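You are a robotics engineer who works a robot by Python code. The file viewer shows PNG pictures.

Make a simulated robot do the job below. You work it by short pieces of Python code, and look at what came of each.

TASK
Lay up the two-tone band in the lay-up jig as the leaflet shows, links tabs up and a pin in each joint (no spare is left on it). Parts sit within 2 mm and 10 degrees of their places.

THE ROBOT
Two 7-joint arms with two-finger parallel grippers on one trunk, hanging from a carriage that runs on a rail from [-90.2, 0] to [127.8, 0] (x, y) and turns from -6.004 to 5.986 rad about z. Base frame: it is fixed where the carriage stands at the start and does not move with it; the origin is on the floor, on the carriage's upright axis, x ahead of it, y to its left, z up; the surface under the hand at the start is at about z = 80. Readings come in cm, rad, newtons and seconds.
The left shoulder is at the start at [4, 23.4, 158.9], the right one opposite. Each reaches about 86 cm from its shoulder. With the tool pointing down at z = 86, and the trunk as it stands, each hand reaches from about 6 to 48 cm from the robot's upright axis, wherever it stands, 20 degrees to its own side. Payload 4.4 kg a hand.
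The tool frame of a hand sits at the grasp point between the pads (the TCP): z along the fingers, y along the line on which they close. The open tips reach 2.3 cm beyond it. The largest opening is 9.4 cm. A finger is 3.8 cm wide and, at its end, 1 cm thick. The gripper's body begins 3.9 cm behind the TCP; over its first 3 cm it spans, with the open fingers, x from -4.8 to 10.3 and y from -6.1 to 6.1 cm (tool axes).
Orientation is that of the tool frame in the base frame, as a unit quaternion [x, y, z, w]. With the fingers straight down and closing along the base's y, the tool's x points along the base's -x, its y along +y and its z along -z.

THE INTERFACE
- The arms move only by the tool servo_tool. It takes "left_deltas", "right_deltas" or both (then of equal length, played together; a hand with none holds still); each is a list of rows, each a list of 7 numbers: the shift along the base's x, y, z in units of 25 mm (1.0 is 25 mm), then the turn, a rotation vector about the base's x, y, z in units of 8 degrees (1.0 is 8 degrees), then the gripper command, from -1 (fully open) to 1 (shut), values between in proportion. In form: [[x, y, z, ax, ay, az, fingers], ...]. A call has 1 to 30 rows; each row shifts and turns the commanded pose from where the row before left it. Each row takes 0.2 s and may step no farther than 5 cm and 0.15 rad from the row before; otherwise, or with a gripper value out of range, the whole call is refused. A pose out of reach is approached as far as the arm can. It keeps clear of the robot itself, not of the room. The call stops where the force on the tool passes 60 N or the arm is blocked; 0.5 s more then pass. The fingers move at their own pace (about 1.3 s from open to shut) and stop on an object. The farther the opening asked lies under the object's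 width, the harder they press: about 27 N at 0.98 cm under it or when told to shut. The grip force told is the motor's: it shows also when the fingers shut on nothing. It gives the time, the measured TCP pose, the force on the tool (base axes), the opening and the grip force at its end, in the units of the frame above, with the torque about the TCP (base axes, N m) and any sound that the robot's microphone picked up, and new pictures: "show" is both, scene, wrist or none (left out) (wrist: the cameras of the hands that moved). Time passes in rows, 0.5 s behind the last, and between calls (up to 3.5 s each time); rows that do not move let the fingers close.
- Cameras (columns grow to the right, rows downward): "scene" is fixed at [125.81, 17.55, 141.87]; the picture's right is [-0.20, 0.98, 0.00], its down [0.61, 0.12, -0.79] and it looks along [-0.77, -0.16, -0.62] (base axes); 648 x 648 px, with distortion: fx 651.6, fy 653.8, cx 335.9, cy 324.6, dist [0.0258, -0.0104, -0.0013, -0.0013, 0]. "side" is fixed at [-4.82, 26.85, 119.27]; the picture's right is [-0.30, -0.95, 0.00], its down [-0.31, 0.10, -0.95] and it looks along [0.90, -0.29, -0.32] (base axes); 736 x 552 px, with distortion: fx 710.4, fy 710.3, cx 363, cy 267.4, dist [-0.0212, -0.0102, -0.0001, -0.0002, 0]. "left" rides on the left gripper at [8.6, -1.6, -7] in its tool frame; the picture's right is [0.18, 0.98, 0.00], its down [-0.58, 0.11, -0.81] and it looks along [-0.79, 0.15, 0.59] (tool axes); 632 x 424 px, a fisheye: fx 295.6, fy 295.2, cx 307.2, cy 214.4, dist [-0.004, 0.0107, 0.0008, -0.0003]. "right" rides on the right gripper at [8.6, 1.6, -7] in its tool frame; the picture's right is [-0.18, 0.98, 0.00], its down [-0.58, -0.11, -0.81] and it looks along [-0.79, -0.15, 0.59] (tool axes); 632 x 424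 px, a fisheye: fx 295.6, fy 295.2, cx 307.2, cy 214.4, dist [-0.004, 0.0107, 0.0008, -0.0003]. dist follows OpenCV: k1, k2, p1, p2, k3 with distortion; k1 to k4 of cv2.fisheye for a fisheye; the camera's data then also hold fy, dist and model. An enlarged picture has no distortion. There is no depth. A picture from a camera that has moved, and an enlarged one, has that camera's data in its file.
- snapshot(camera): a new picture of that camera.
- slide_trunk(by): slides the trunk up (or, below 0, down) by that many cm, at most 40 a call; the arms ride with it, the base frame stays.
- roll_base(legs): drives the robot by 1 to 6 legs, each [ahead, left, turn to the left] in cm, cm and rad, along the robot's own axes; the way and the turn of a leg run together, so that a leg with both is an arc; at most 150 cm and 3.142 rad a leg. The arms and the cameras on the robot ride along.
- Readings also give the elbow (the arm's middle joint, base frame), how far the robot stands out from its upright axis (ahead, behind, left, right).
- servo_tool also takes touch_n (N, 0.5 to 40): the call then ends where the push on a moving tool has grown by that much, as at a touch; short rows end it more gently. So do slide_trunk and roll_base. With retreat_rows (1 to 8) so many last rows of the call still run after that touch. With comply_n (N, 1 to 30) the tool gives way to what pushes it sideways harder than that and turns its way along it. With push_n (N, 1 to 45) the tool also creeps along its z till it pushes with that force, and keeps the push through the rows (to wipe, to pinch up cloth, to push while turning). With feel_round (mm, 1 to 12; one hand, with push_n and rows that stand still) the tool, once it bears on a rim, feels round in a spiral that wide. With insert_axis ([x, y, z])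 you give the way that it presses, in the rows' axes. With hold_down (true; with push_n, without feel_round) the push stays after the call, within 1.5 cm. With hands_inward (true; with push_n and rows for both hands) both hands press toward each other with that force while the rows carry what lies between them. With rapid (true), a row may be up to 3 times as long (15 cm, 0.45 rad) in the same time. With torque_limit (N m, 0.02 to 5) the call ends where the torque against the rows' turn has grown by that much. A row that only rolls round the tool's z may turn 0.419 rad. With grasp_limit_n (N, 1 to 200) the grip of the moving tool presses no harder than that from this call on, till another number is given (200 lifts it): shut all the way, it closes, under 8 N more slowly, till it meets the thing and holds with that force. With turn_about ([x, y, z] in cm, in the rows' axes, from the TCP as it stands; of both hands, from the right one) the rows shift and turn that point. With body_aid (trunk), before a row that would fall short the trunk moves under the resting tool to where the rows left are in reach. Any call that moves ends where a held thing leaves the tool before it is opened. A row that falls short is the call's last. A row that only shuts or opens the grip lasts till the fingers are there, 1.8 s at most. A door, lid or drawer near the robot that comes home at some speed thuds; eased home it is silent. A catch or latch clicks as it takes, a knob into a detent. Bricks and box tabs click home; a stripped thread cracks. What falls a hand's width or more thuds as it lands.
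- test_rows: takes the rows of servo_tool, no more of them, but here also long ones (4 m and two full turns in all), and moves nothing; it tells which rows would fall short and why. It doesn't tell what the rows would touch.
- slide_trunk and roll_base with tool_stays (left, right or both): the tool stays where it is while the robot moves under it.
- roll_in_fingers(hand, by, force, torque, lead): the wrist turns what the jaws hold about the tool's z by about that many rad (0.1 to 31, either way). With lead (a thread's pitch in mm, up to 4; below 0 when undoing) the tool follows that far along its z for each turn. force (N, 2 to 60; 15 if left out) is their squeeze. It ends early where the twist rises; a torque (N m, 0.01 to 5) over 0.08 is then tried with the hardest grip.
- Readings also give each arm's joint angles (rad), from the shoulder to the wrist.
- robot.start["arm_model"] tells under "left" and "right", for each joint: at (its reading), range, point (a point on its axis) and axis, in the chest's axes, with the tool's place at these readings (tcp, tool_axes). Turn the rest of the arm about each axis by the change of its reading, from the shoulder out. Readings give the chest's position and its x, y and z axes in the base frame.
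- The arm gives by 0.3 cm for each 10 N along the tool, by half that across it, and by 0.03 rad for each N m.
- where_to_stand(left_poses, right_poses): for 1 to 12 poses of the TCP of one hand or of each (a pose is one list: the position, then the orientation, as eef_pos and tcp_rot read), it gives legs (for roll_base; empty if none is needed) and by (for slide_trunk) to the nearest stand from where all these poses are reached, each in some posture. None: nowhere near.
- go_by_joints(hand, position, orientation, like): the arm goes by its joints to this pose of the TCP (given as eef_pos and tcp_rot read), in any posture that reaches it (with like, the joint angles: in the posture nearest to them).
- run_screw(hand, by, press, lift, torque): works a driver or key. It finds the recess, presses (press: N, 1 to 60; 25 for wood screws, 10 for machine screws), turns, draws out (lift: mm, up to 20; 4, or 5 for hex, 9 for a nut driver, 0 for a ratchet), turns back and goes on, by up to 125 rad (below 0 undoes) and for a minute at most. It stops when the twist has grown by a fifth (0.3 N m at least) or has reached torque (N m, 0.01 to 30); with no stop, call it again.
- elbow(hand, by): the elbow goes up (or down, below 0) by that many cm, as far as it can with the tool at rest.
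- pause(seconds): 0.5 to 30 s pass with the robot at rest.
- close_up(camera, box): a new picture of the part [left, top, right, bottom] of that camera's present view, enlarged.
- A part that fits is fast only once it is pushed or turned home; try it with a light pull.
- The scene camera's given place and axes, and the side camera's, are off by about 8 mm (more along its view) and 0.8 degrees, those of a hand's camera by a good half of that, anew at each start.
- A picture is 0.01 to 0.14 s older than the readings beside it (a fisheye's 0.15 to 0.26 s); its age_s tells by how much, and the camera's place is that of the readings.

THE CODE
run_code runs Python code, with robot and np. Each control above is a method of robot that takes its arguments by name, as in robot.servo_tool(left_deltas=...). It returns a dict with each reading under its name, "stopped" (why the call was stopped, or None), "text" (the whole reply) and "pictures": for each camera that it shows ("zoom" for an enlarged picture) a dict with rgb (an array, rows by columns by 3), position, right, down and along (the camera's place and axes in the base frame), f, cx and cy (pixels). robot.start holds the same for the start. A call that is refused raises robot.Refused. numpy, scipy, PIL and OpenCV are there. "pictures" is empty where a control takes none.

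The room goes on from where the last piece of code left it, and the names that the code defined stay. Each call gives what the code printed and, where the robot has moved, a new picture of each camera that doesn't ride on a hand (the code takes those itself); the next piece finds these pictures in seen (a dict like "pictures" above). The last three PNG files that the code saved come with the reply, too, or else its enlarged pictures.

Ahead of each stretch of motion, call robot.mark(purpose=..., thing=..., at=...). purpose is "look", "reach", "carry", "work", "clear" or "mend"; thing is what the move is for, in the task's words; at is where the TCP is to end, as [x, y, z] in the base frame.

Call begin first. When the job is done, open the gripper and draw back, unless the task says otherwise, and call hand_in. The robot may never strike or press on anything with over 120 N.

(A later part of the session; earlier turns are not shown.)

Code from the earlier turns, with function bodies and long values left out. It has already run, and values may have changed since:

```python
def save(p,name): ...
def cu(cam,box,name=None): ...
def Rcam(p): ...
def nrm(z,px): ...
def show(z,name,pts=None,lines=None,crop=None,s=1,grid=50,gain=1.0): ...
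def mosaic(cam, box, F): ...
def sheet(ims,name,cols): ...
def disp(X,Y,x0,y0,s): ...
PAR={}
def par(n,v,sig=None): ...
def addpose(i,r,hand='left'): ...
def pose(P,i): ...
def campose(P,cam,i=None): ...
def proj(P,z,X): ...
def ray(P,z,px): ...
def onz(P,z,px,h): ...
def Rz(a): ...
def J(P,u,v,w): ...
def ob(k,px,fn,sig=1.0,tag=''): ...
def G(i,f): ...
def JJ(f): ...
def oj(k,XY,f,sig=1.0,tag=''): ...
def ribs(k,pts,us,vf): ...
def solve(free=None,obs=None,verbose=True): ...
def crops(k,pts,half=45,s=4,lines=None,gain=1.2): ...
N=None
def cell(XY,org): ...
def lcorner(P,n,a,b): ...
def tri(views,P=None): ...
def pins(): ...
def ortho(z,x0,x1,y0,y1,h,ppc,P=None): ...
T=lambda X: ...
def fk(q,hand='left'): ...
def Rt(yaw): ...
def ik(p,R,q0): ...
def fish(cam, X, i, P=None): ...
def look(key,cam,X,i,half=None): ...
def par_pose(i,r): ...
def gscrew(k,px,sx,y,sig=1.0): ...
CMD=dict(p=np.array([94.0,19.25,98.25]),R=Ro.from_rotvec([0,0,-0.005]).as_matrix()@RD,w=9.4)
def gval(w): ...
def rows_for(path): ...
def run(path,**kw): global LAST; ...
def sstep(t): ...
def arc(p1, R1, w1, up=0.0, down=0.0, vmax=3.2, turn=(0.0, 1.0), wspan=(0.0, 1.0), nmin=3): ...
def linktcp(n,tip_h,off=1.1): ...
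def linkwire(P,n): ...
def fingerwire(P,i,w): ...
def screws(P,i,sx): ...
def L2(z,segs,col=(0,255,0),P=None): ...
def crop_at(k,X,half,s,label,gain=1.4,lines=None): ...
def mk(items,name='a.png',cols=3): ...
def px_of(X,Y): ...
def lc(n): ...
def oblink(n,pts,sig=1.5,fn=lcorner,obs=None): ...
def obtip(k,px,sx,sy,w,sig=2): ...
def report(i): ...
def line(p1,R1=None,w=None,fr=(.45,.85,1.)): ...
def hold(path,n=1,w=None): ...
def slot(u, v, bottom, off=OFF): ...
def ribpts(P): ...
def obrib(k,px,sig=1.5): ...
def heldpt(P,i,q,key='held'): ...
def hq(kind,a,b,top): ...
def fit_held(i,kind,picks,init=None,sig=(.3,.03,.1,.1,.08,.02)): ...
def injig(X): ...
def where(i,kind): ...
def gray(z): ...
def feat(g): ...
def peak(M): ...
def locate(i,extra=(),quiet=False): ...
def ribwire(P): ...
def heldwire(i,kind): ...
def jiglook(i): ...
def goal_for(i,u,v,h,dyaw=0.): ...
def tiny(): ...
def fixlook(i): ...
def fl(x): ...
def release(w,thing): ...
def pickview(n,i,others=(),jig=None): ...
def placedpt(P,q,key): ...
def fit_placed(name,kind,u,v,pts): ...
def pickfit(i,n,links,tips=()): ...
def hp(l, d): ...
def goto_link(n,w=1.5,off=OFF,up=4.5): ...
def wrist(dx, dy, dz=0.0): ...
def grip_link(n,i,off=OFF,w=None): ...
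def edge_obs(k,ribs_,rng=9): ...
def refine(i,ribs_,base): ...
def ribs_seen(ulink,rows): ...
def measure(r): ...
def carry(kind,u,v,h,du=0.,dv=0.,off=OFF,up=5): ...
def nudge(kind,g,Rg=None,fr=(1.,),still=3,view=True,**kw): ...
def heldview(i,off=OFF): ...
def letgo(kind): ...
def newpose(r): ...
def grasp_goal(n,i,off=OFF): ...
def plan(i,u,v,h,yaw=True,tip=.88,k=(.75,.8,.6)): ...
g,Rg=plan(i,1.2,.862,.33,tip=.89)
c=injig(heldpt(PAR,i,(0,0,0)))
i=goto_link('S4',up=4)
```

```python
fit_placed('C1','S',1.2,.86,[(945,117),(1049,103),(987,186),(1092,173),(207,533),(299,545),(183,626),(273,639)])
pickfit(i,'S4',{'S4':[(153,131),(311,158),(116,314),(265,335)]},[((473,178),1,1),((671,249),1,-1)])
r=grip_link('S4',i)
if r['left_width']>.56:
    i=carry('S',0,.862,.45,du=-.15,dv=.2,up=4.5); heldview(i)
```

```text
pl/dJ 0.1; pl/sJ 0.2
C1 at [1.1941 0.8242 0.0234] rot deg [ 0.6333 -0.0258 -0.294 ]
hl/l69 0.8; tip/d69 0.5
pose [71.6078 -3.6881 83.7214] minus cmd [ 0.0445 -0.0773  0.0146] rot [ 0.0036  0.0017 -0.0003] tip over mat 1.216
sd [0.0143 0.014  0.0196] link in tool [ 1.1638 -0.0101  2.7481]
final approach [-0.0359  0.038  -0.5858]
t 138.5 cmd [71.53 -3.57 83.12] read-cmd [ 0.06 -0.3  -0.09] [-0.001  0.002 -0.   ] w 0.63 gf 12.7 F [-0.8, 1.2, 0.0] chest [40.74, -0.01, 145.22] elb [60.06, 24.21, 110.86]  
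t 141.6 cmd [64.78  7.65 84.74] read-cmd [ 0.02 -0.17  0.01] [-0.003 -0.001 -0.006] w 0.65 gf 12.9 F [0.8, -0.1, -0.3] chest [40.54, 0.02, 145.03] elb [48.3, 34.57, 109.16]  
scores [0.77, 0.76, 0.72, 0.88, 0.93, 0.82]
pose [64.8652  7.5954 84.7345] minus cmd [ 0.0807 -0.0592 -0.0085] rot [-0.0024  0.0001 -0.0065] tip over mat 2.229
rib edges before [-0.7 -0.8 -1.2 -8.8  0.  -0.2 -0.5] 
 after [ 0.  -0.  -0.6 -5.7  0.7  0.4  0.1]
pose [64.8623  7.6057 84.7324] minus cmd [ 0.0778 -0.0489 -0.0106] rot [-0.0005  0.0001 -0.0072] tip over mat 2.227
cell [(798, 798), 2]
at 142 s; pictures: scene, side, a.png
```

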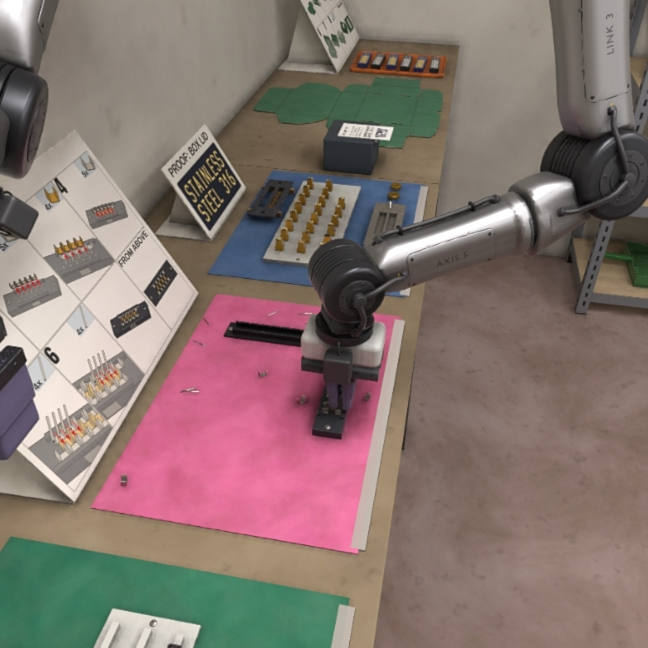

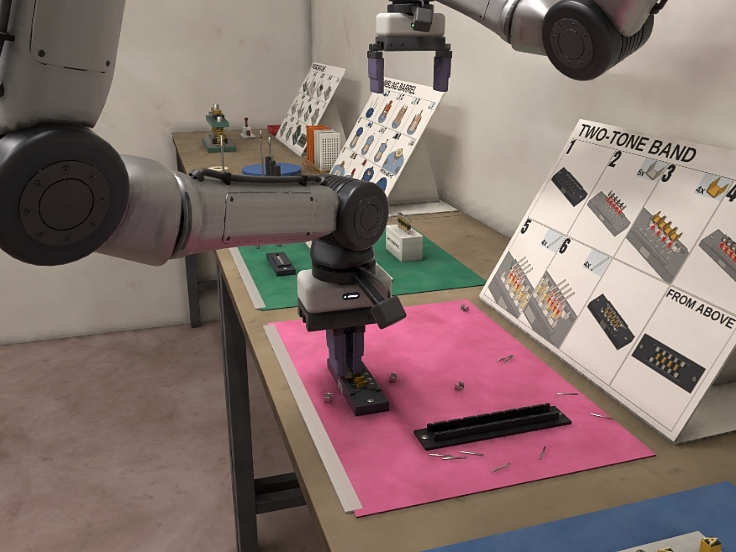

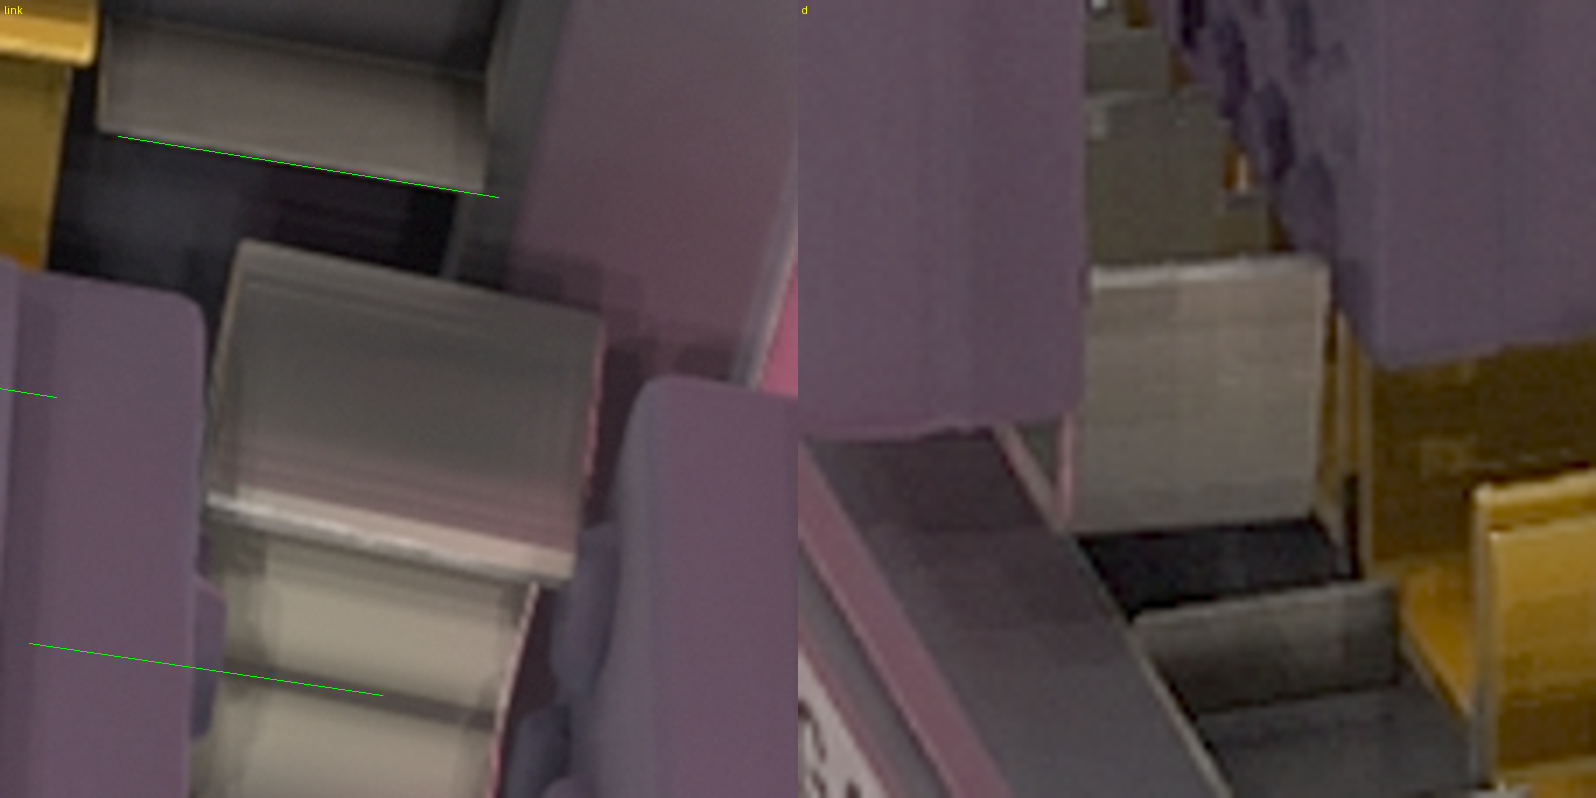

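```python
fit_held(i,'S',hp([(203,503),(576,574),(242,238),(604,316)],[(1330,259),N,(1314,515),(1060,536)])); g,Rg=plan(i,0,.865,.33,tip=.89); print(g, CMD['p'])
import inspect
```

```text
held/l70 0.6; held/d70 0.4
held [-1.1158  0.0384 -2.8126  0.071  -0.0136 -0.001 ] [0.0095 0.0077 0.0106 0.0075 0.0103 0.011 ]
floor centre in jig [-0.0853  1.076   0.5267] top [-0.0968  1.0222  1.2956] tip h 1.040 rot deg [ 4.0047 -0.8437 -0.4502]
move [ 0.1022 -0.2208 -0.1575] dyaw 0.0 h 0.3773685019132492
[64.8867  7.4338 84.5854] [64.7845  7.6546 84.743 ]
at 142 s; pictures: none, as the robot has not moved
```

```python
i=nudge('S',g,Rg,still=5)
```

```text
t 142.9 cmd [64.89  7.43 84.59] read-cmd [ 0.01 -0.16 -0.05] [-0.003 -0.003 -0.006] w 0.65 gf 13.3 F [1.4, 0.9, 0.3] chest [40.54, 0.02, 145.03] elb [48.63, 34.66, 109.21]  
scores [0.83, 0.79, 0.75, 0.93, 0.86, 0.91]
pose [64.9377  7.3609 84.5925] minus cmd [ 0.051  -0.0729  0.007 ] rot [-0.0026 -0.0019 -0.0067] tip over mat 2.087
rib edges before [-1.3 -1.3 -1.5 -2.7 -1.  -1.  -1.2 -2.3] 
 after [ 0.1  0.1 -0.2 -0.8  0.2  0.2 -0.1 -0.6]
pose [64.9309  7.3669 84.5908] minus cmd [ 0.0442 -0.0669  0.0054] rot [-0.0016 -0.0013 -0.0072] tip over mat 2.085
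floor centre in jig [-0.0125  0.8343  0.3835] top [-0.0252  0.7813  1.1524] tip h 0.899 rot deg [ 3.9437 -0.9268 -0.449 ]
at 143 s; pictures: scene, side, a.png
```

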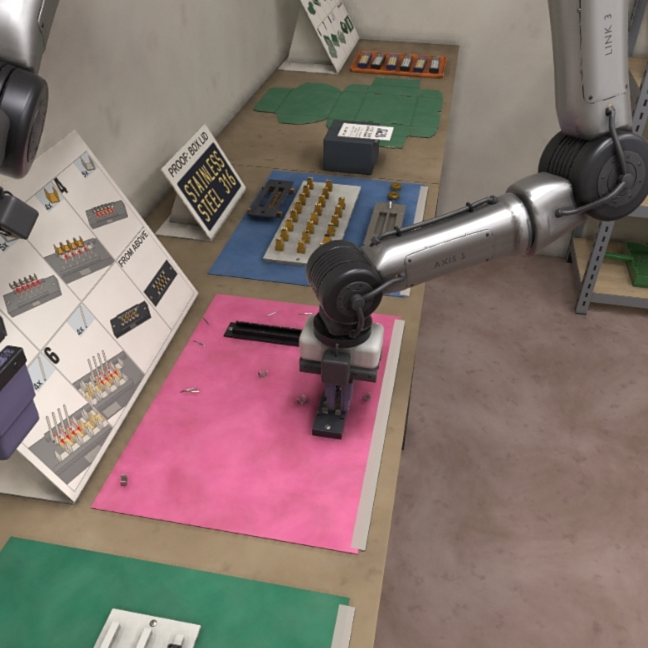

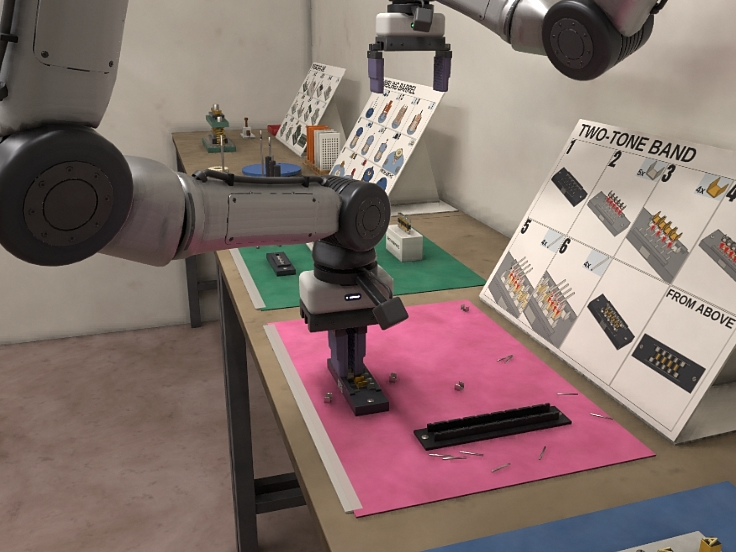

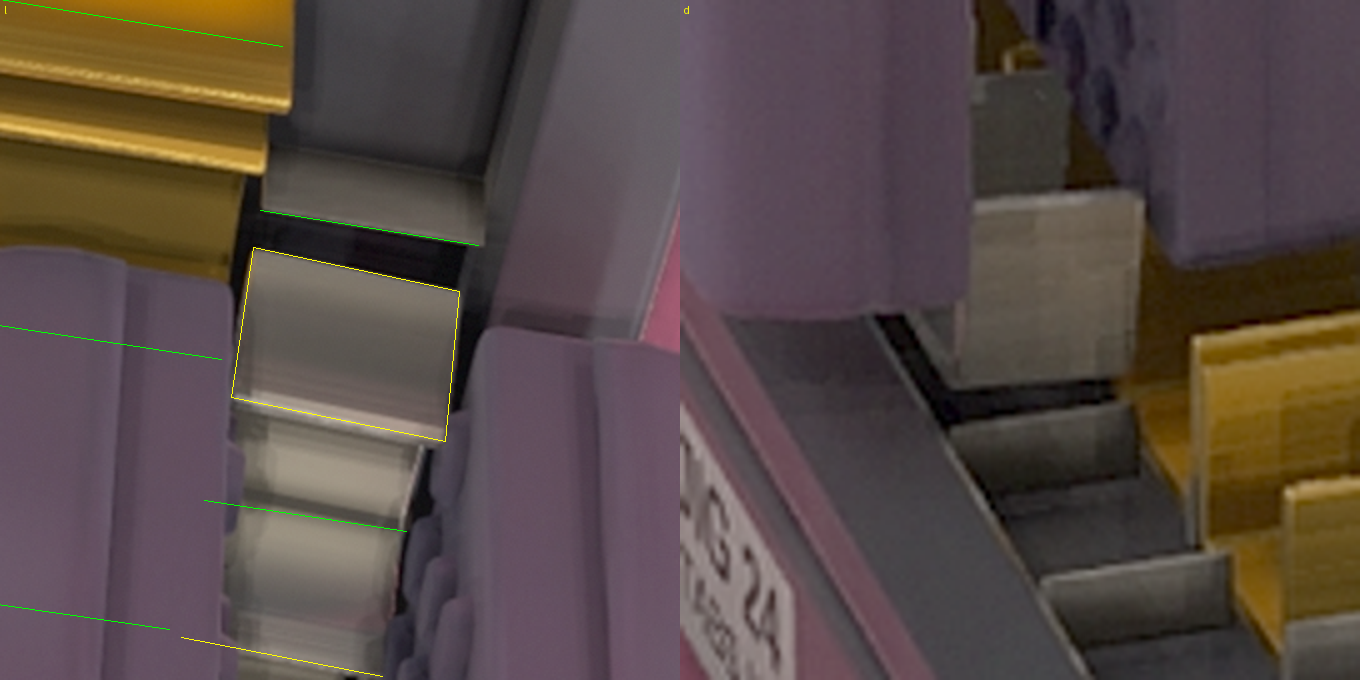

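```python
i,X=letgo('S')
```

```text
t 143.7 cmd [64.89  7.43 84.59] read-cmd [ 0.   -0.16 -0.06] [-0.002 -0.001  0.002] w 1.27 gf 0.0 F [0.5, -0.4, 0.1] chest [40.54, 0.02, 145.03] elb [48.39, 34.36, 109.37]  
scores [0.79, 0.77, 0.79, 0.92, 0.9, 0.93]
pose [64.9166  7.3649 84.5878] minus cmd [ 0.0299 -0.0689  0.0024] rot [-0.0024 -0.0008  0.0014] tip over mat 2.082
at 144 s; pictures: scene, side, a.png
```

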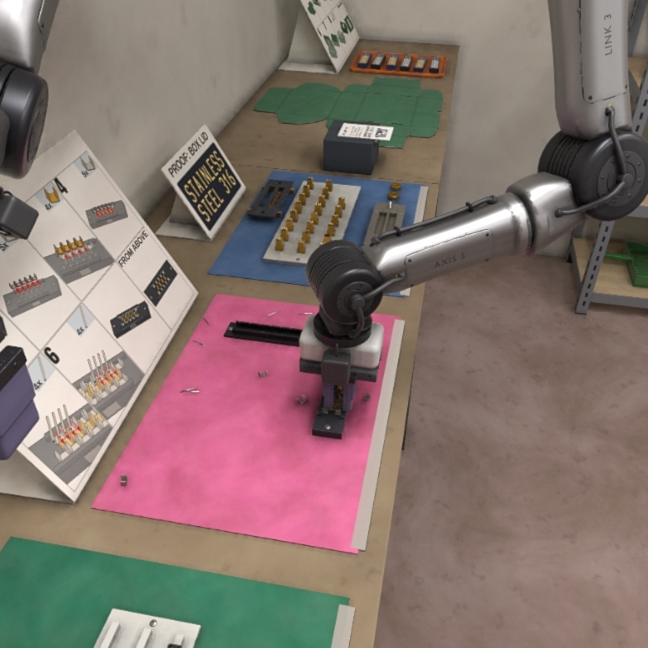

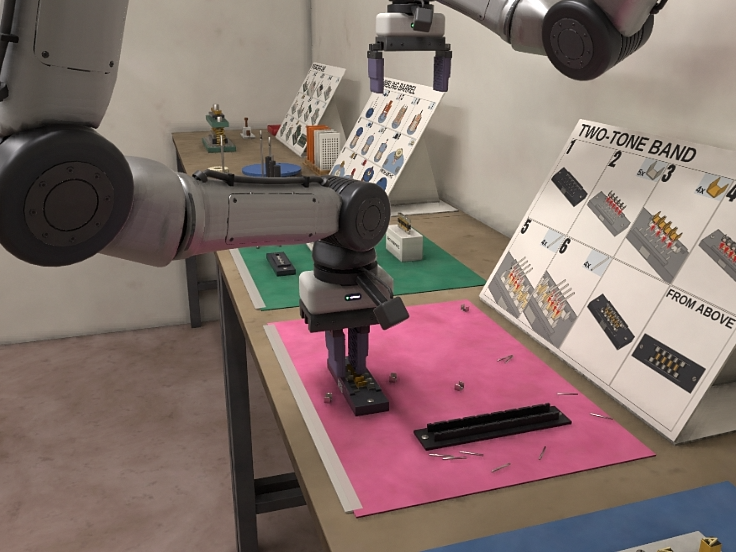

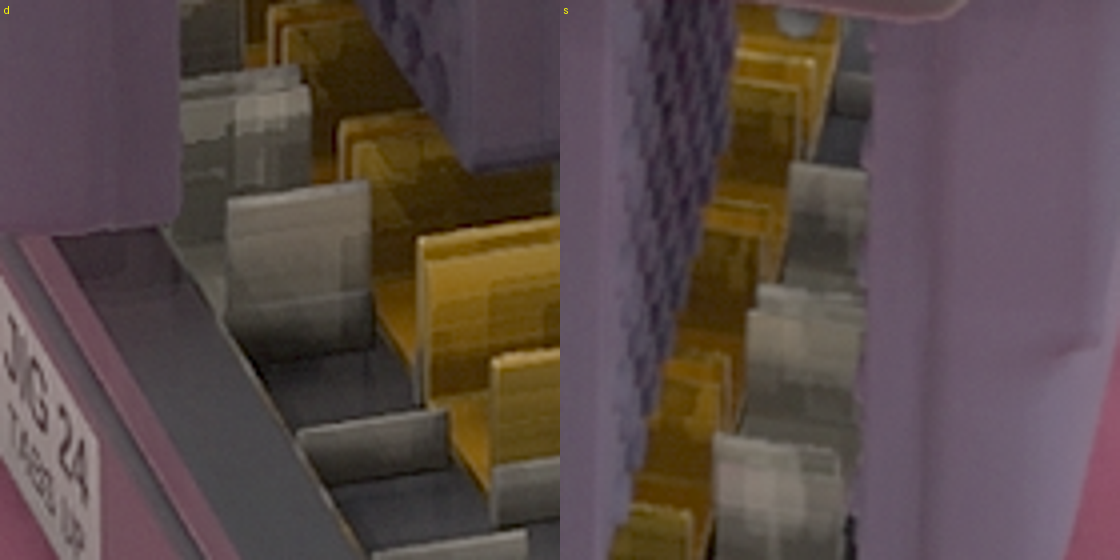

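```python
n='S1'; i=goto_link(n,up=4); pickview(n,i,[],(0,.862))
```

```text
t 145.9 cmd [65.19  1.49 83.71] read-cmd [ 0.13 -0.12 -0.14] [-0.001 -0.003  0.004] w 1.54 gf 0.1 F [0.6, -0.7, -0.2] chest [40.54, 0.02, 145.03] elb [53.31, 30.23, 109.14]  
cell [(420, 420), 3]
at 146 s; pictures: scene, side, a.png
```

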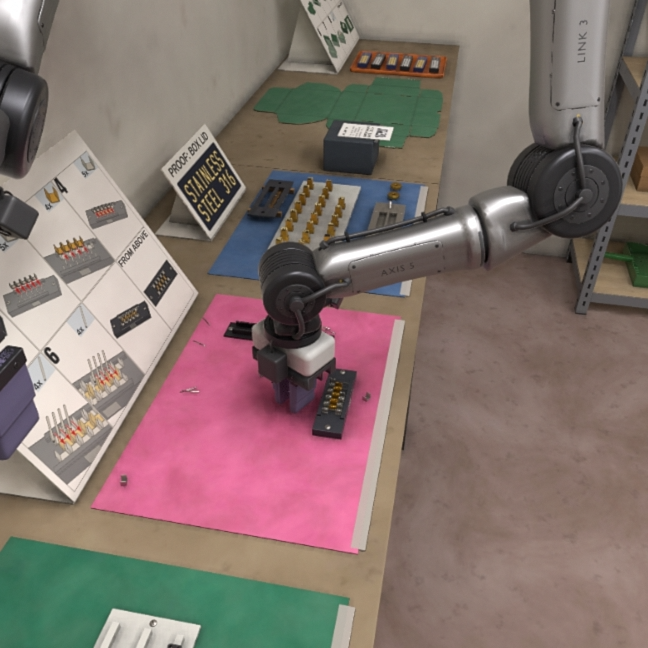

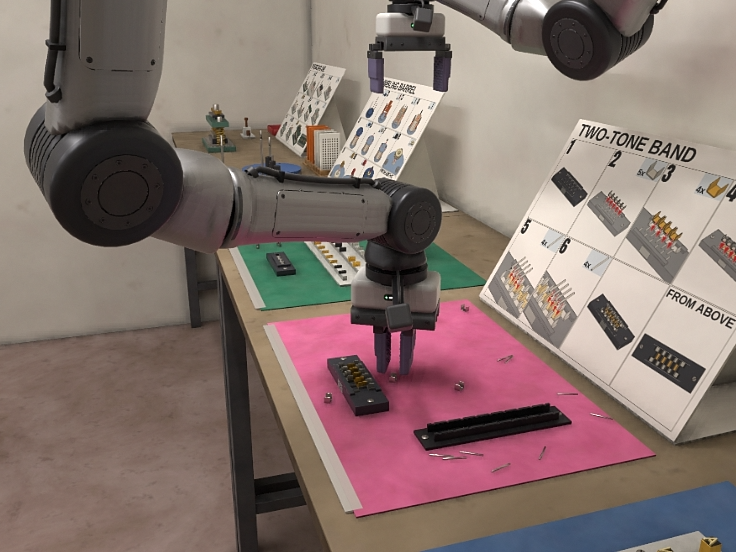

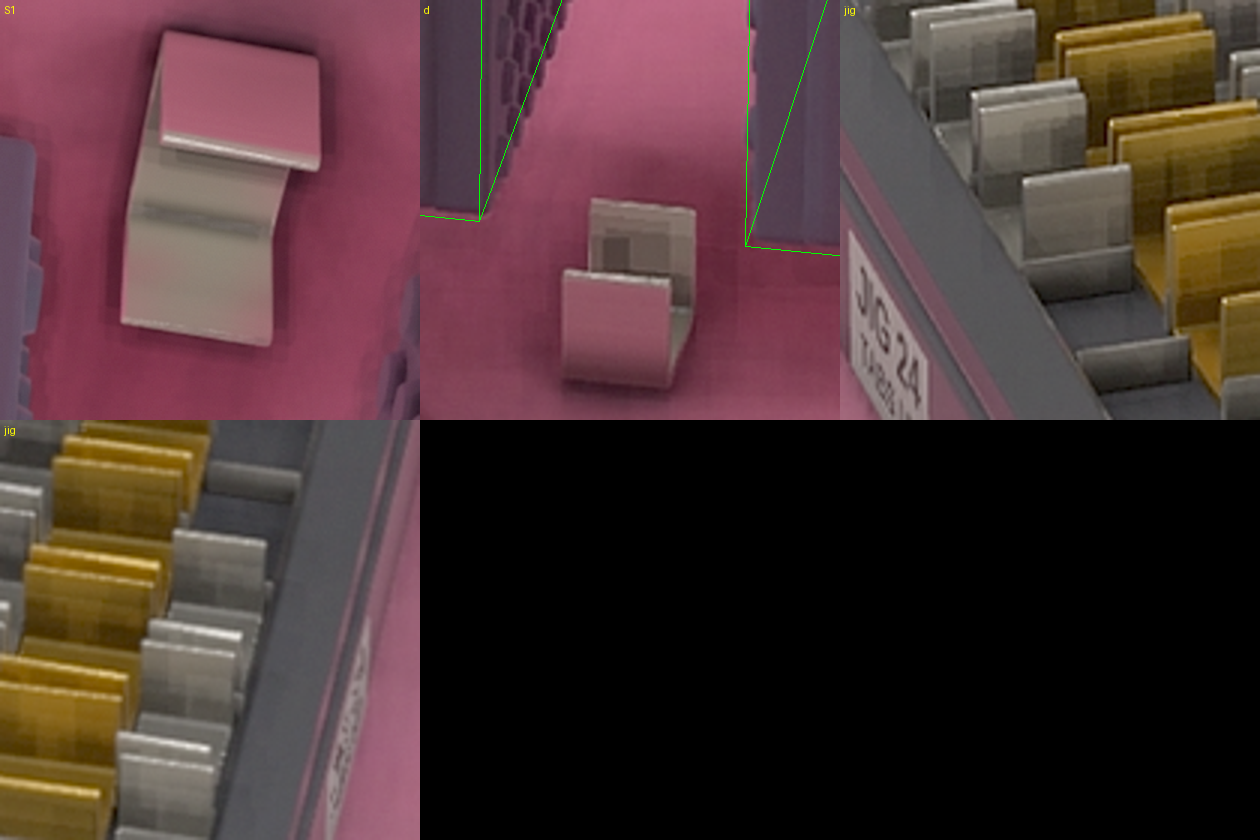

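```python
pickfit(i,n,{n:[(160,137),(319,165),(121,322),(270,345)]},[((479,213),1,1),((748,240),1,-1)])
r=grip_link(n,i)
if r['left_width']>.56:
    i=carry('S',-1.2,.862,.45,du=-.15,dv=.2,up=4.5); heldview(i)
```

```text
hl/l73 1.9; tip/d73 1.1
pose [65.188   1.4391 83.7594] minus cmd [-0.0029 -0.0506  0.0526] rot [-0.0002 -0.0015  0.004 ] tip over mat 1.254
sd [0.0225 0.0114 0.0248] link in tool [1.1192 0.0316 2.7798]
final approach [-0.0003  0.0179 -0.601 ]
t 147.4 cmd [65.19  1.51 83.11] read-cmd [-0.24 -0.32 -0.04] [-0.001 -0.003 -0.001] w 0.64 gf 14.1 F [-0.4, -0.1, 0.0] chest [40.54, 0.02, 145.03] elb [53.02, 30.22, 109.27]  
t 149.3 cmd [63.58  7.65 84.74] read-cmd [-0.01 -0.07 -0.16] [-0.002 -0.001  0.002] w 0.65 gf 13.2 F [0.5, -1.2, -0.9] chest [40.54, 0.02, 145.06] elb [48.02, 35.04, 109.59]  
scores [0.69, 0.71, 0.69, 0.9, 0.9, 0.88]
pose [63.5913  7.6658 84.7108] minus cmd [ 0.0068  0.0108 -0.0322] rot [-0.0007 -0.0011 -0.0008] tip over mat 2.205
rib edges before [ 0.   0.  -0.5  0.   0.  -0.2 -0.2 -1.8] 
 after [ 0.2  0.2 -0.3  0.5  0.2 -0.1 -0.1 -1.3]
pose [63.5905  7.6678 84.7104] minus cmd [ 0.006   0.0128 -0.0326] rot [-0.0004 -0.0011 -0.0009] tip over mat 2.205
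cell [(798, 798), 2]
at 149 s; pictures: scene, side, a.png
```

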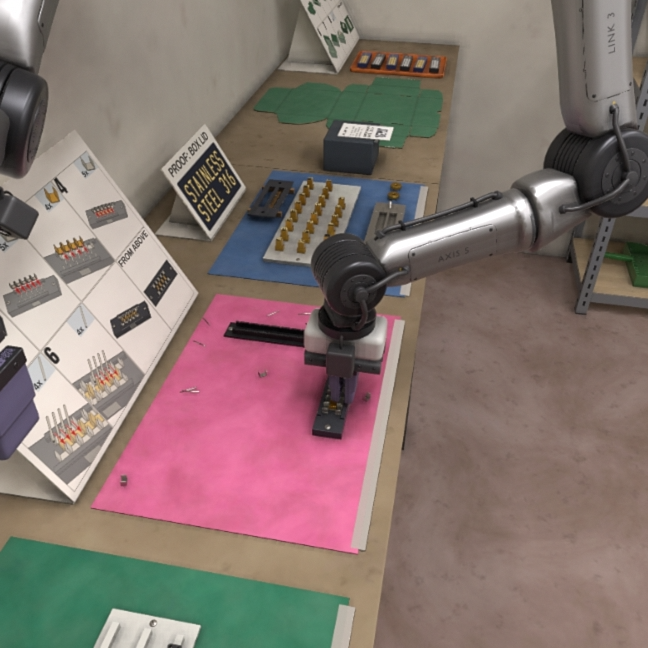

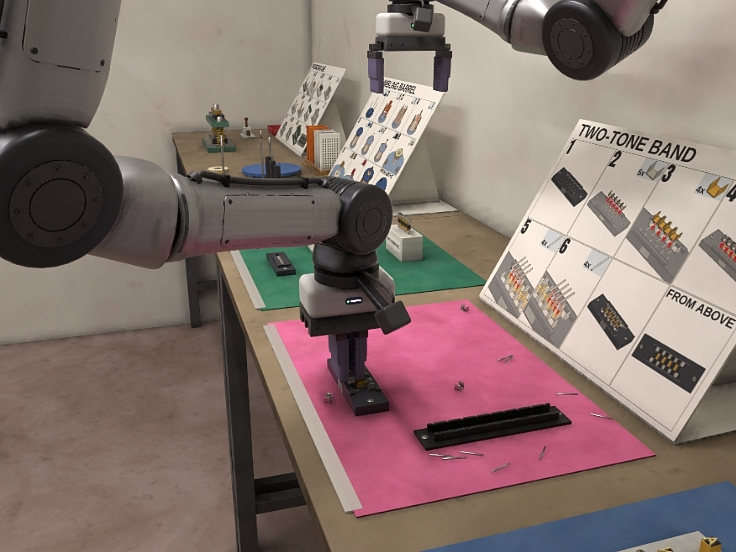

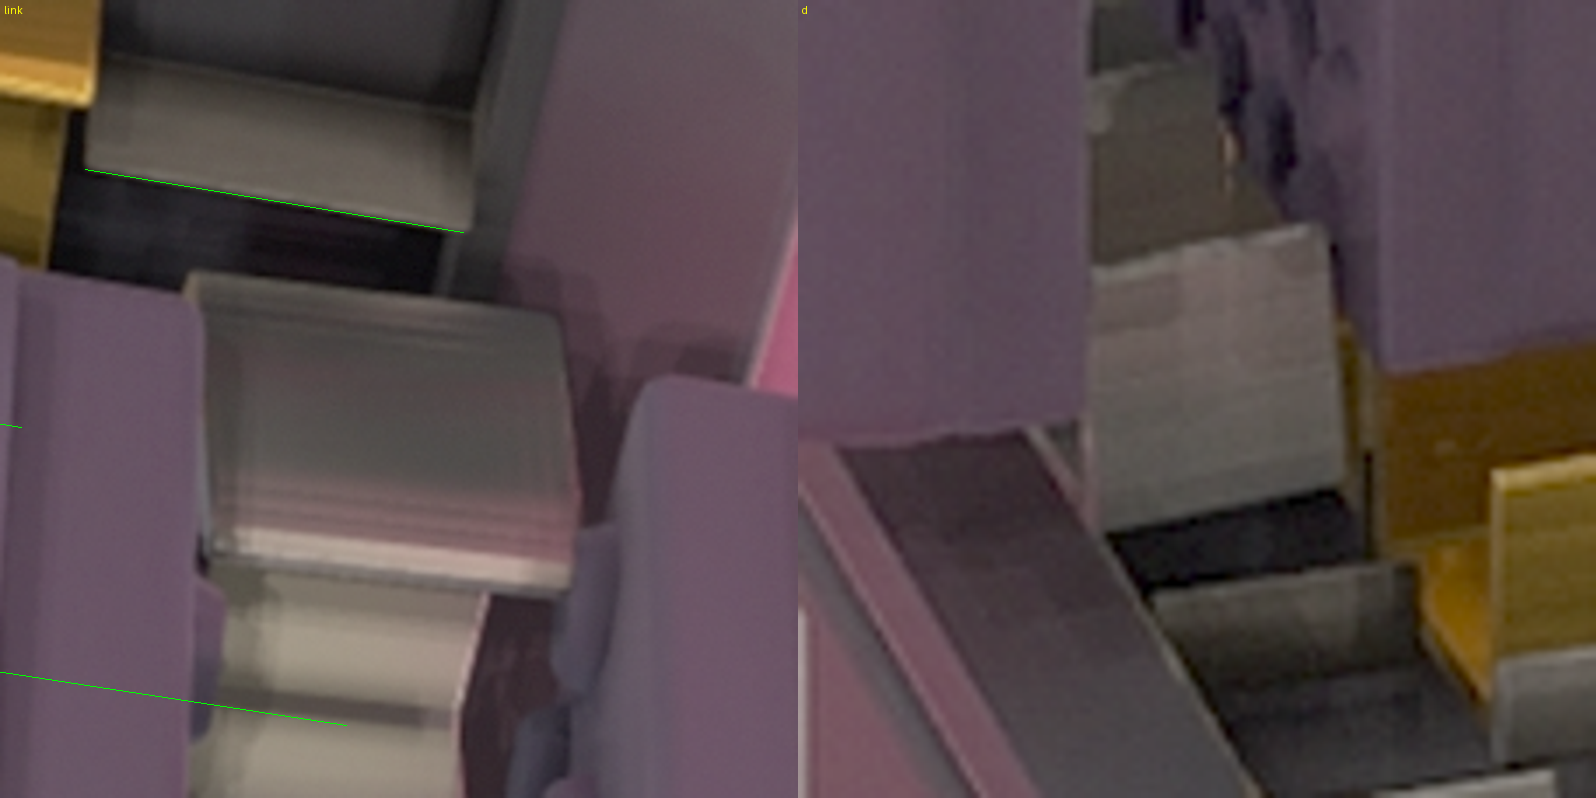

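```python
fit_held(i,'S',hp([(204,557),(575,595),(192,268),(556,313)],[(1326,226),N,(1345,488),(1099,535)])); g,Rg=plan(i,-1.2,.855,.33,tip=.89)
```

```text
held/l74 0.5; held/d74 0.3
held [-1.0896 -0.0429 -2.8107 -0.0544  0.0315  0.0087] [0.0094 0.0076 0.0104 0.0075 0.0104 0.0113]
floor centre in jig [-1.3279  1.0498  0.5054] top [-1.3054  1.0925  1.2748] tip h 1.018 rot deg [-3.1679  1.6874  0.4581]
move [ 0.1268 -0.1923 -0.1431] dyaw 0.0 h 0.3792817633362734
at 149 s; pictures: none, as the robot has not moved
```

```python
i=nudge('S',g,Rg,still=5)
```

```text
t 150.6 cmd [63.71  7.46 84.6 ] read-cmd [ 0.02 -0.1  -0.14] [-0.002 -0.001  0.002] w 0.65 gf 13.3 F [0.9, 0.0, 0.1] chest [40.54, 0.02, 145.06] elb [48.02, 34.78, 109.26]  
scores [0.78, 0.72, 0.7, 0.83, 0.81, 0.85]
pose [63.7326  7.4505 84.5617] minus cmd [ 0.0213 -0.0122 -0.0381] rot [-0.0009 -0.0012 -0.0018] tip over mat 2.056
rib edges before [-1.5 -1.5 -2.  -1.5 -1.5 -1.5 -1.5 -3.7] 
 after [ 0.2  0.2 -0.4  0.3  0.   0.  -0.  -2.2]
pose [63.724  7.456 84.56 ] minus cmd [ 0.0126 -0.0067 -0.0398] rot [ 0.0001 -0.0003 -0.0022] tip over mat 2.054
floor centre in jig [-1.1965  0.8408  0.3558] top [-1.1734  0.8831  1.1252] tip h 0.868 rot deg [-3.1397  1.7325  0.3858]
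at 151 s; pictures: scene, side, a.png
```

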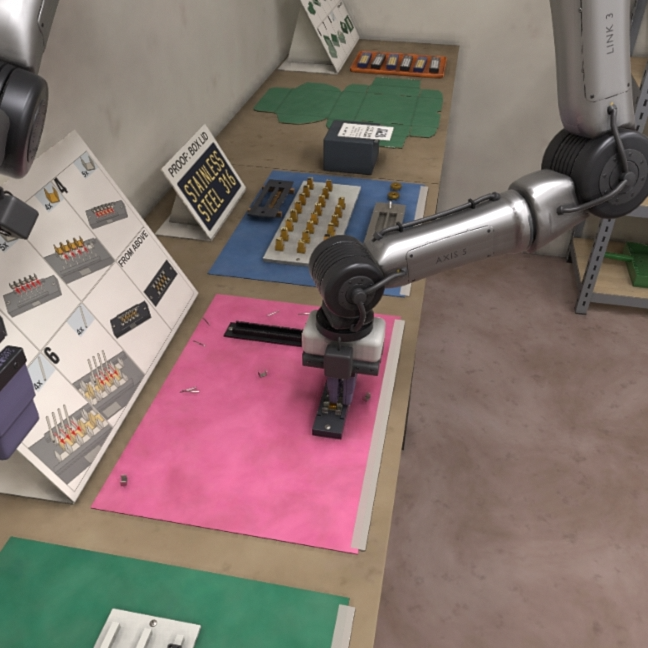

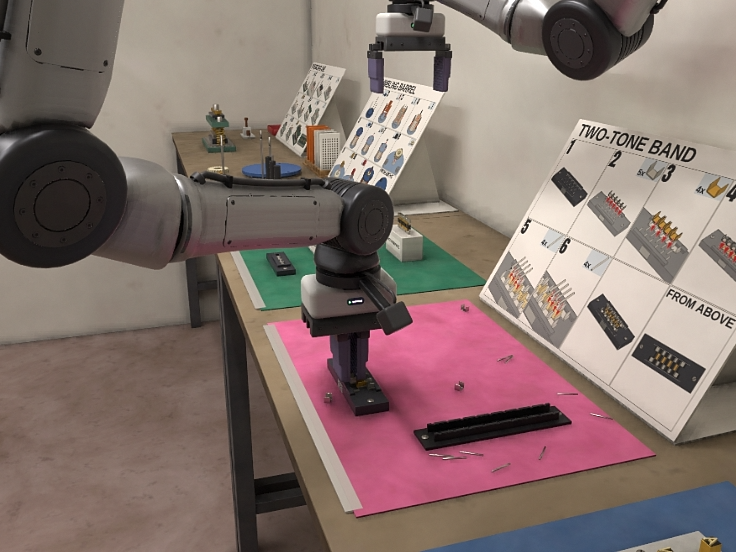

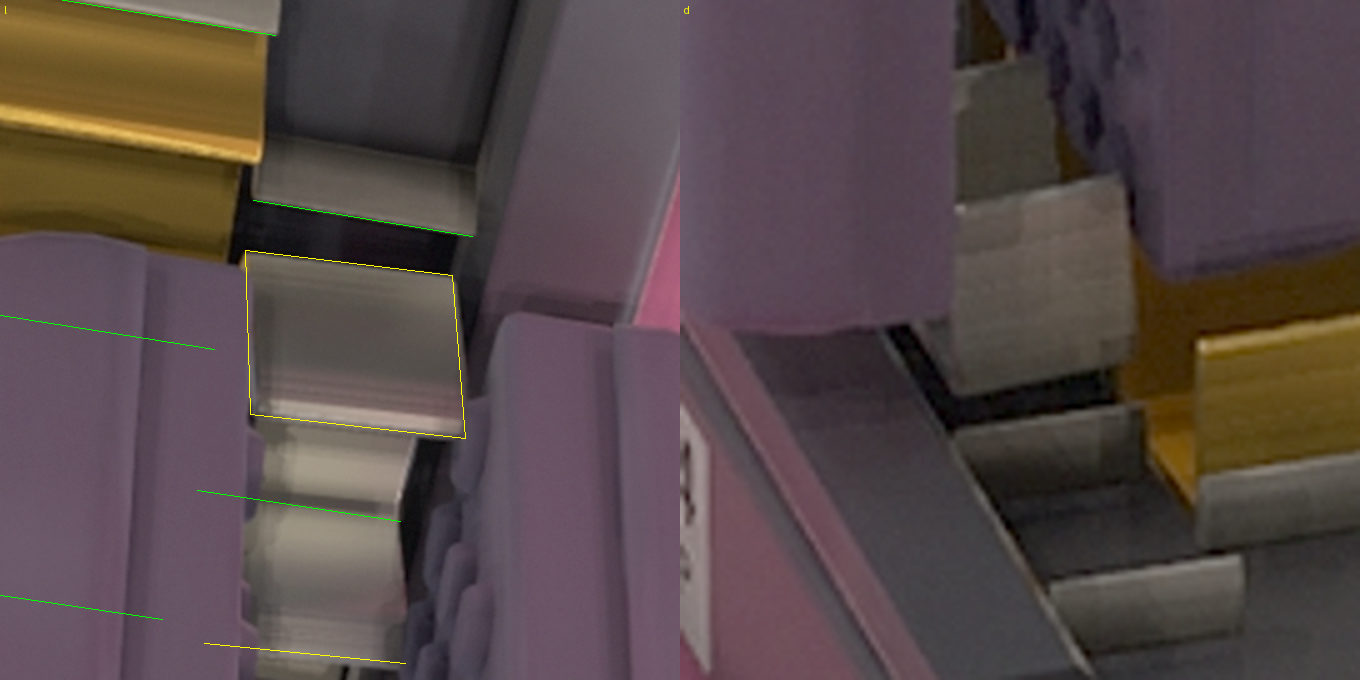

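```python
i,X=letgo('S')
```

```text
t 151.4 cmd [63.71  7.46 84.6 ] read-cmd [ 0.02 -0.1  -0.14] [-0.002 -0.001  0.002] w 1.22 gf 0.2 F [-0.2, -0.5, 0.1] chest [40.54, 0.02, 145.06] elb [48.02, 34.78, 109.26]  
scores [0.76, 0.75, 0.7, 0.83, 0.84, 0.87]
pose [63.7276  7.4538 84.5597] minus cmd [ 0.0162 -0.0089 -0.0401] rot [-0.0011 -0.0007 -0.0013] tip over mat 2.054
at 151 s; pictures: scene, side, a.png
```

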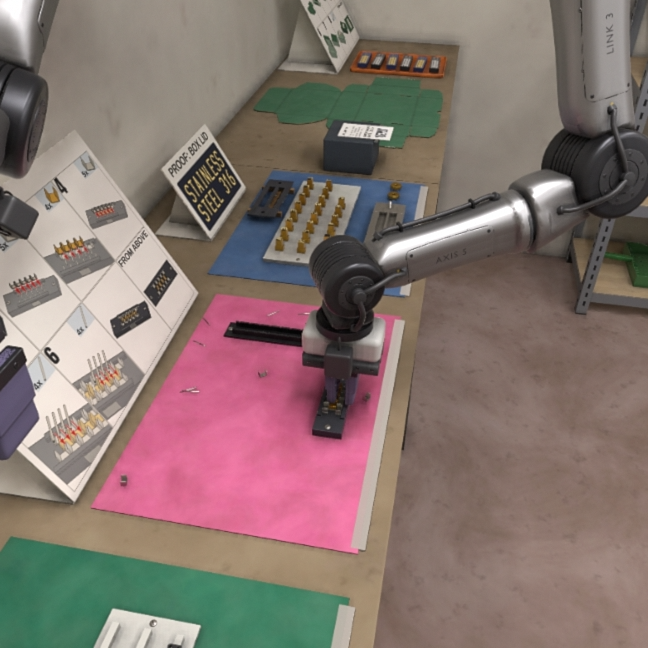

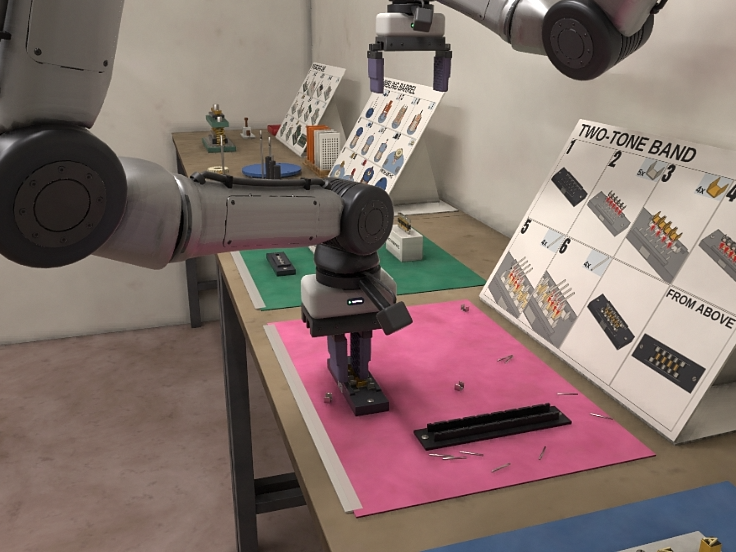

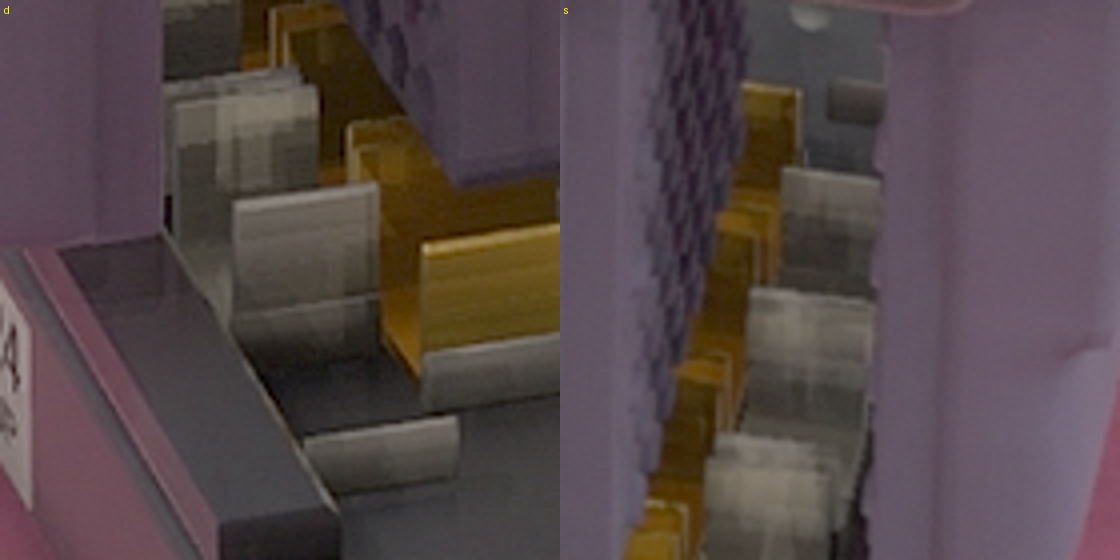

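```python
n='S0'; i=goto_link(n,up=4); pickview(n,i,[],(-1.2,.862))
```

```text
t 154.3 cmd [60.73 -5.4  83.71] read-cmd [-0.04  0.06 -0.06] [ 0.002  0.    -0.003] w 1.56 gf 0.1 F [0.2, 0.4, 0.3] chest [40.54, 0.02, 145.02] elb [54.42, 25.45, 108.79]  
cell [(420, 420), 3]
at 154 s; pictures: scene, side, a.png
```

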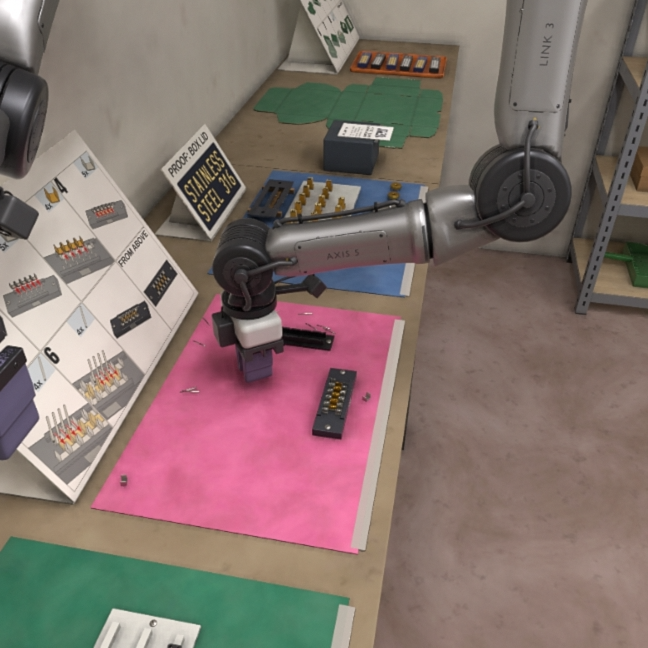

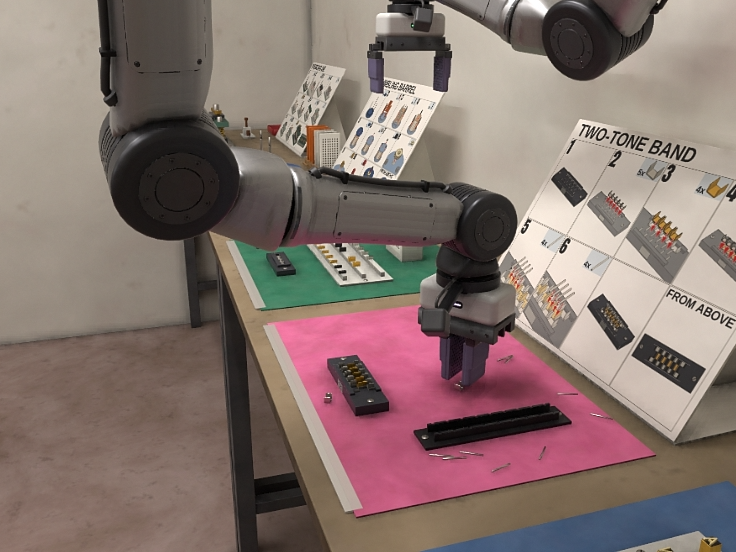

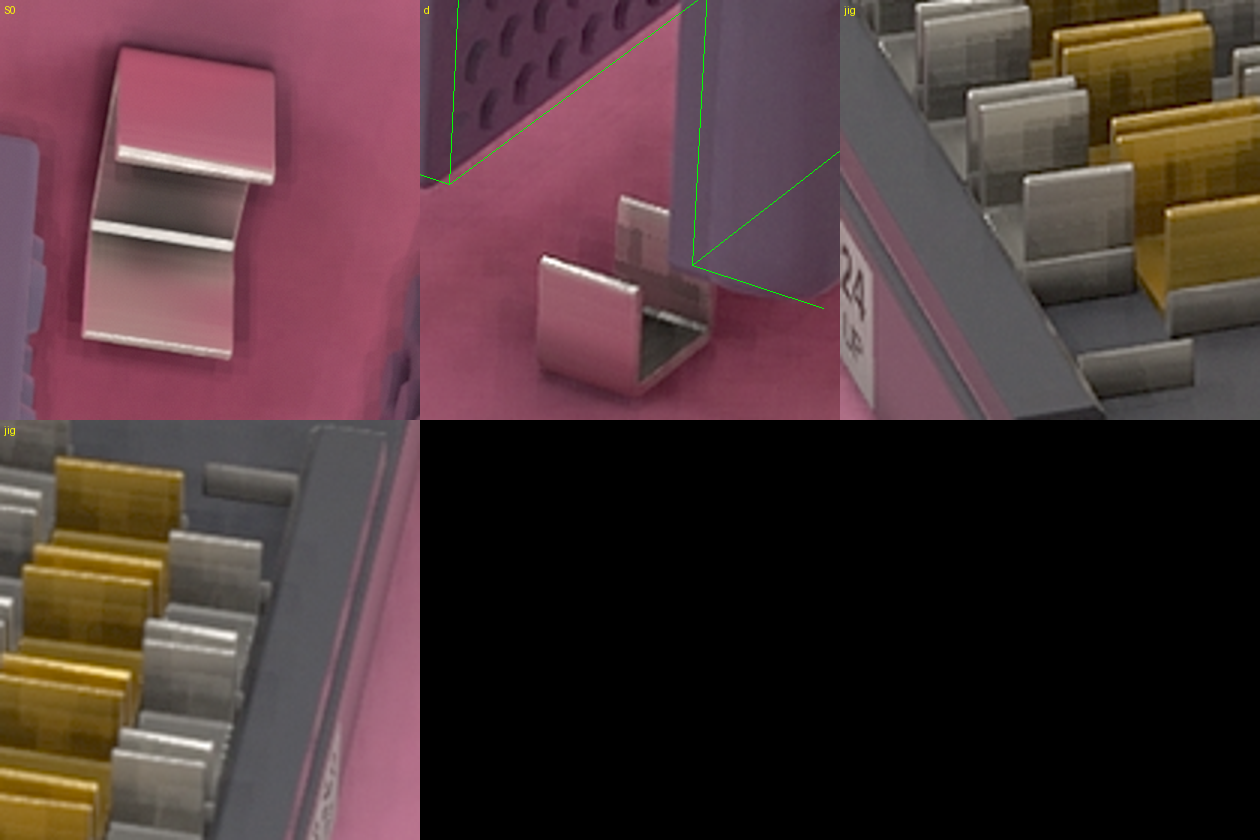

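```python
pickfit(i,n,{n:[(116,153),(273,180),(83,335),(232,356)]},[((428,184),1,1),((669,263),1,-1)])
r=grip_link(n,i)
if r['left_width']>.56:
    i=carry('S',-2.4,.862,.45,du=-.15,dv=.2,up=4.5); heldview(i)
```

```text
hl/l77 1.0; tip/d77 0.6
pose [60.8097 -5.2924 83.7042] minus cmd [ 0.0811  0.1049 -0.0026] rot [ 0.0031  0.0004 -0.0031] tip over mat 1.198
sd [0.0157 0.015  0.0209] link in tool [ 1.0412 -0.1472  2.7289]
final approach [-0.0633 -0.0986 -0.579 ]
t 155.8 cmd [60.67 -5.5  83.13] read-cmd [-0.08 -0.08 -0.07] [ 0.     0.001 -0.003] w 0.64 gf 14.5 F [-0.4, 0.2, 0.0] chest [40.54, 0.02, 145.02] elb [54.35, 25.05, 108.7]  
t 158.7 cmd [62.38  7.66 84.74] read-cmd [ 0.12 -0.14 -0.1 ] [ 0.003 -0.003 -0.002] w 0.64 gf 14.9 F [0.2, -0.5, -0.1] chest [40.54, 0.02, 145.01] elb [47.07, 35.22, 109.38]  
scores [0.66, 0.68, 0.65, 0.9, 0.87, 0.87]
pose [62.5145  7.6211 84.6875] minus cmd [ 0.1299 -0.0342 -0.0555] rot [ 0.0029 -0.002  -0.0047] tip over mat 2.182
rib edges before [ 1.3  1.   1.  -0.8] 
 after [ 0.2 -0.  -0.  -0.5]
pose [62.5206  7.6226 84.6879] minus cmd [ 0.136  -0.0327 -0.0551] rot [ 0.0032 -0.0027 -0.0046] tip over mat 2.182
cell [(798, 798), 2]
at 159 s; pictures: scene, side, a.png
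```

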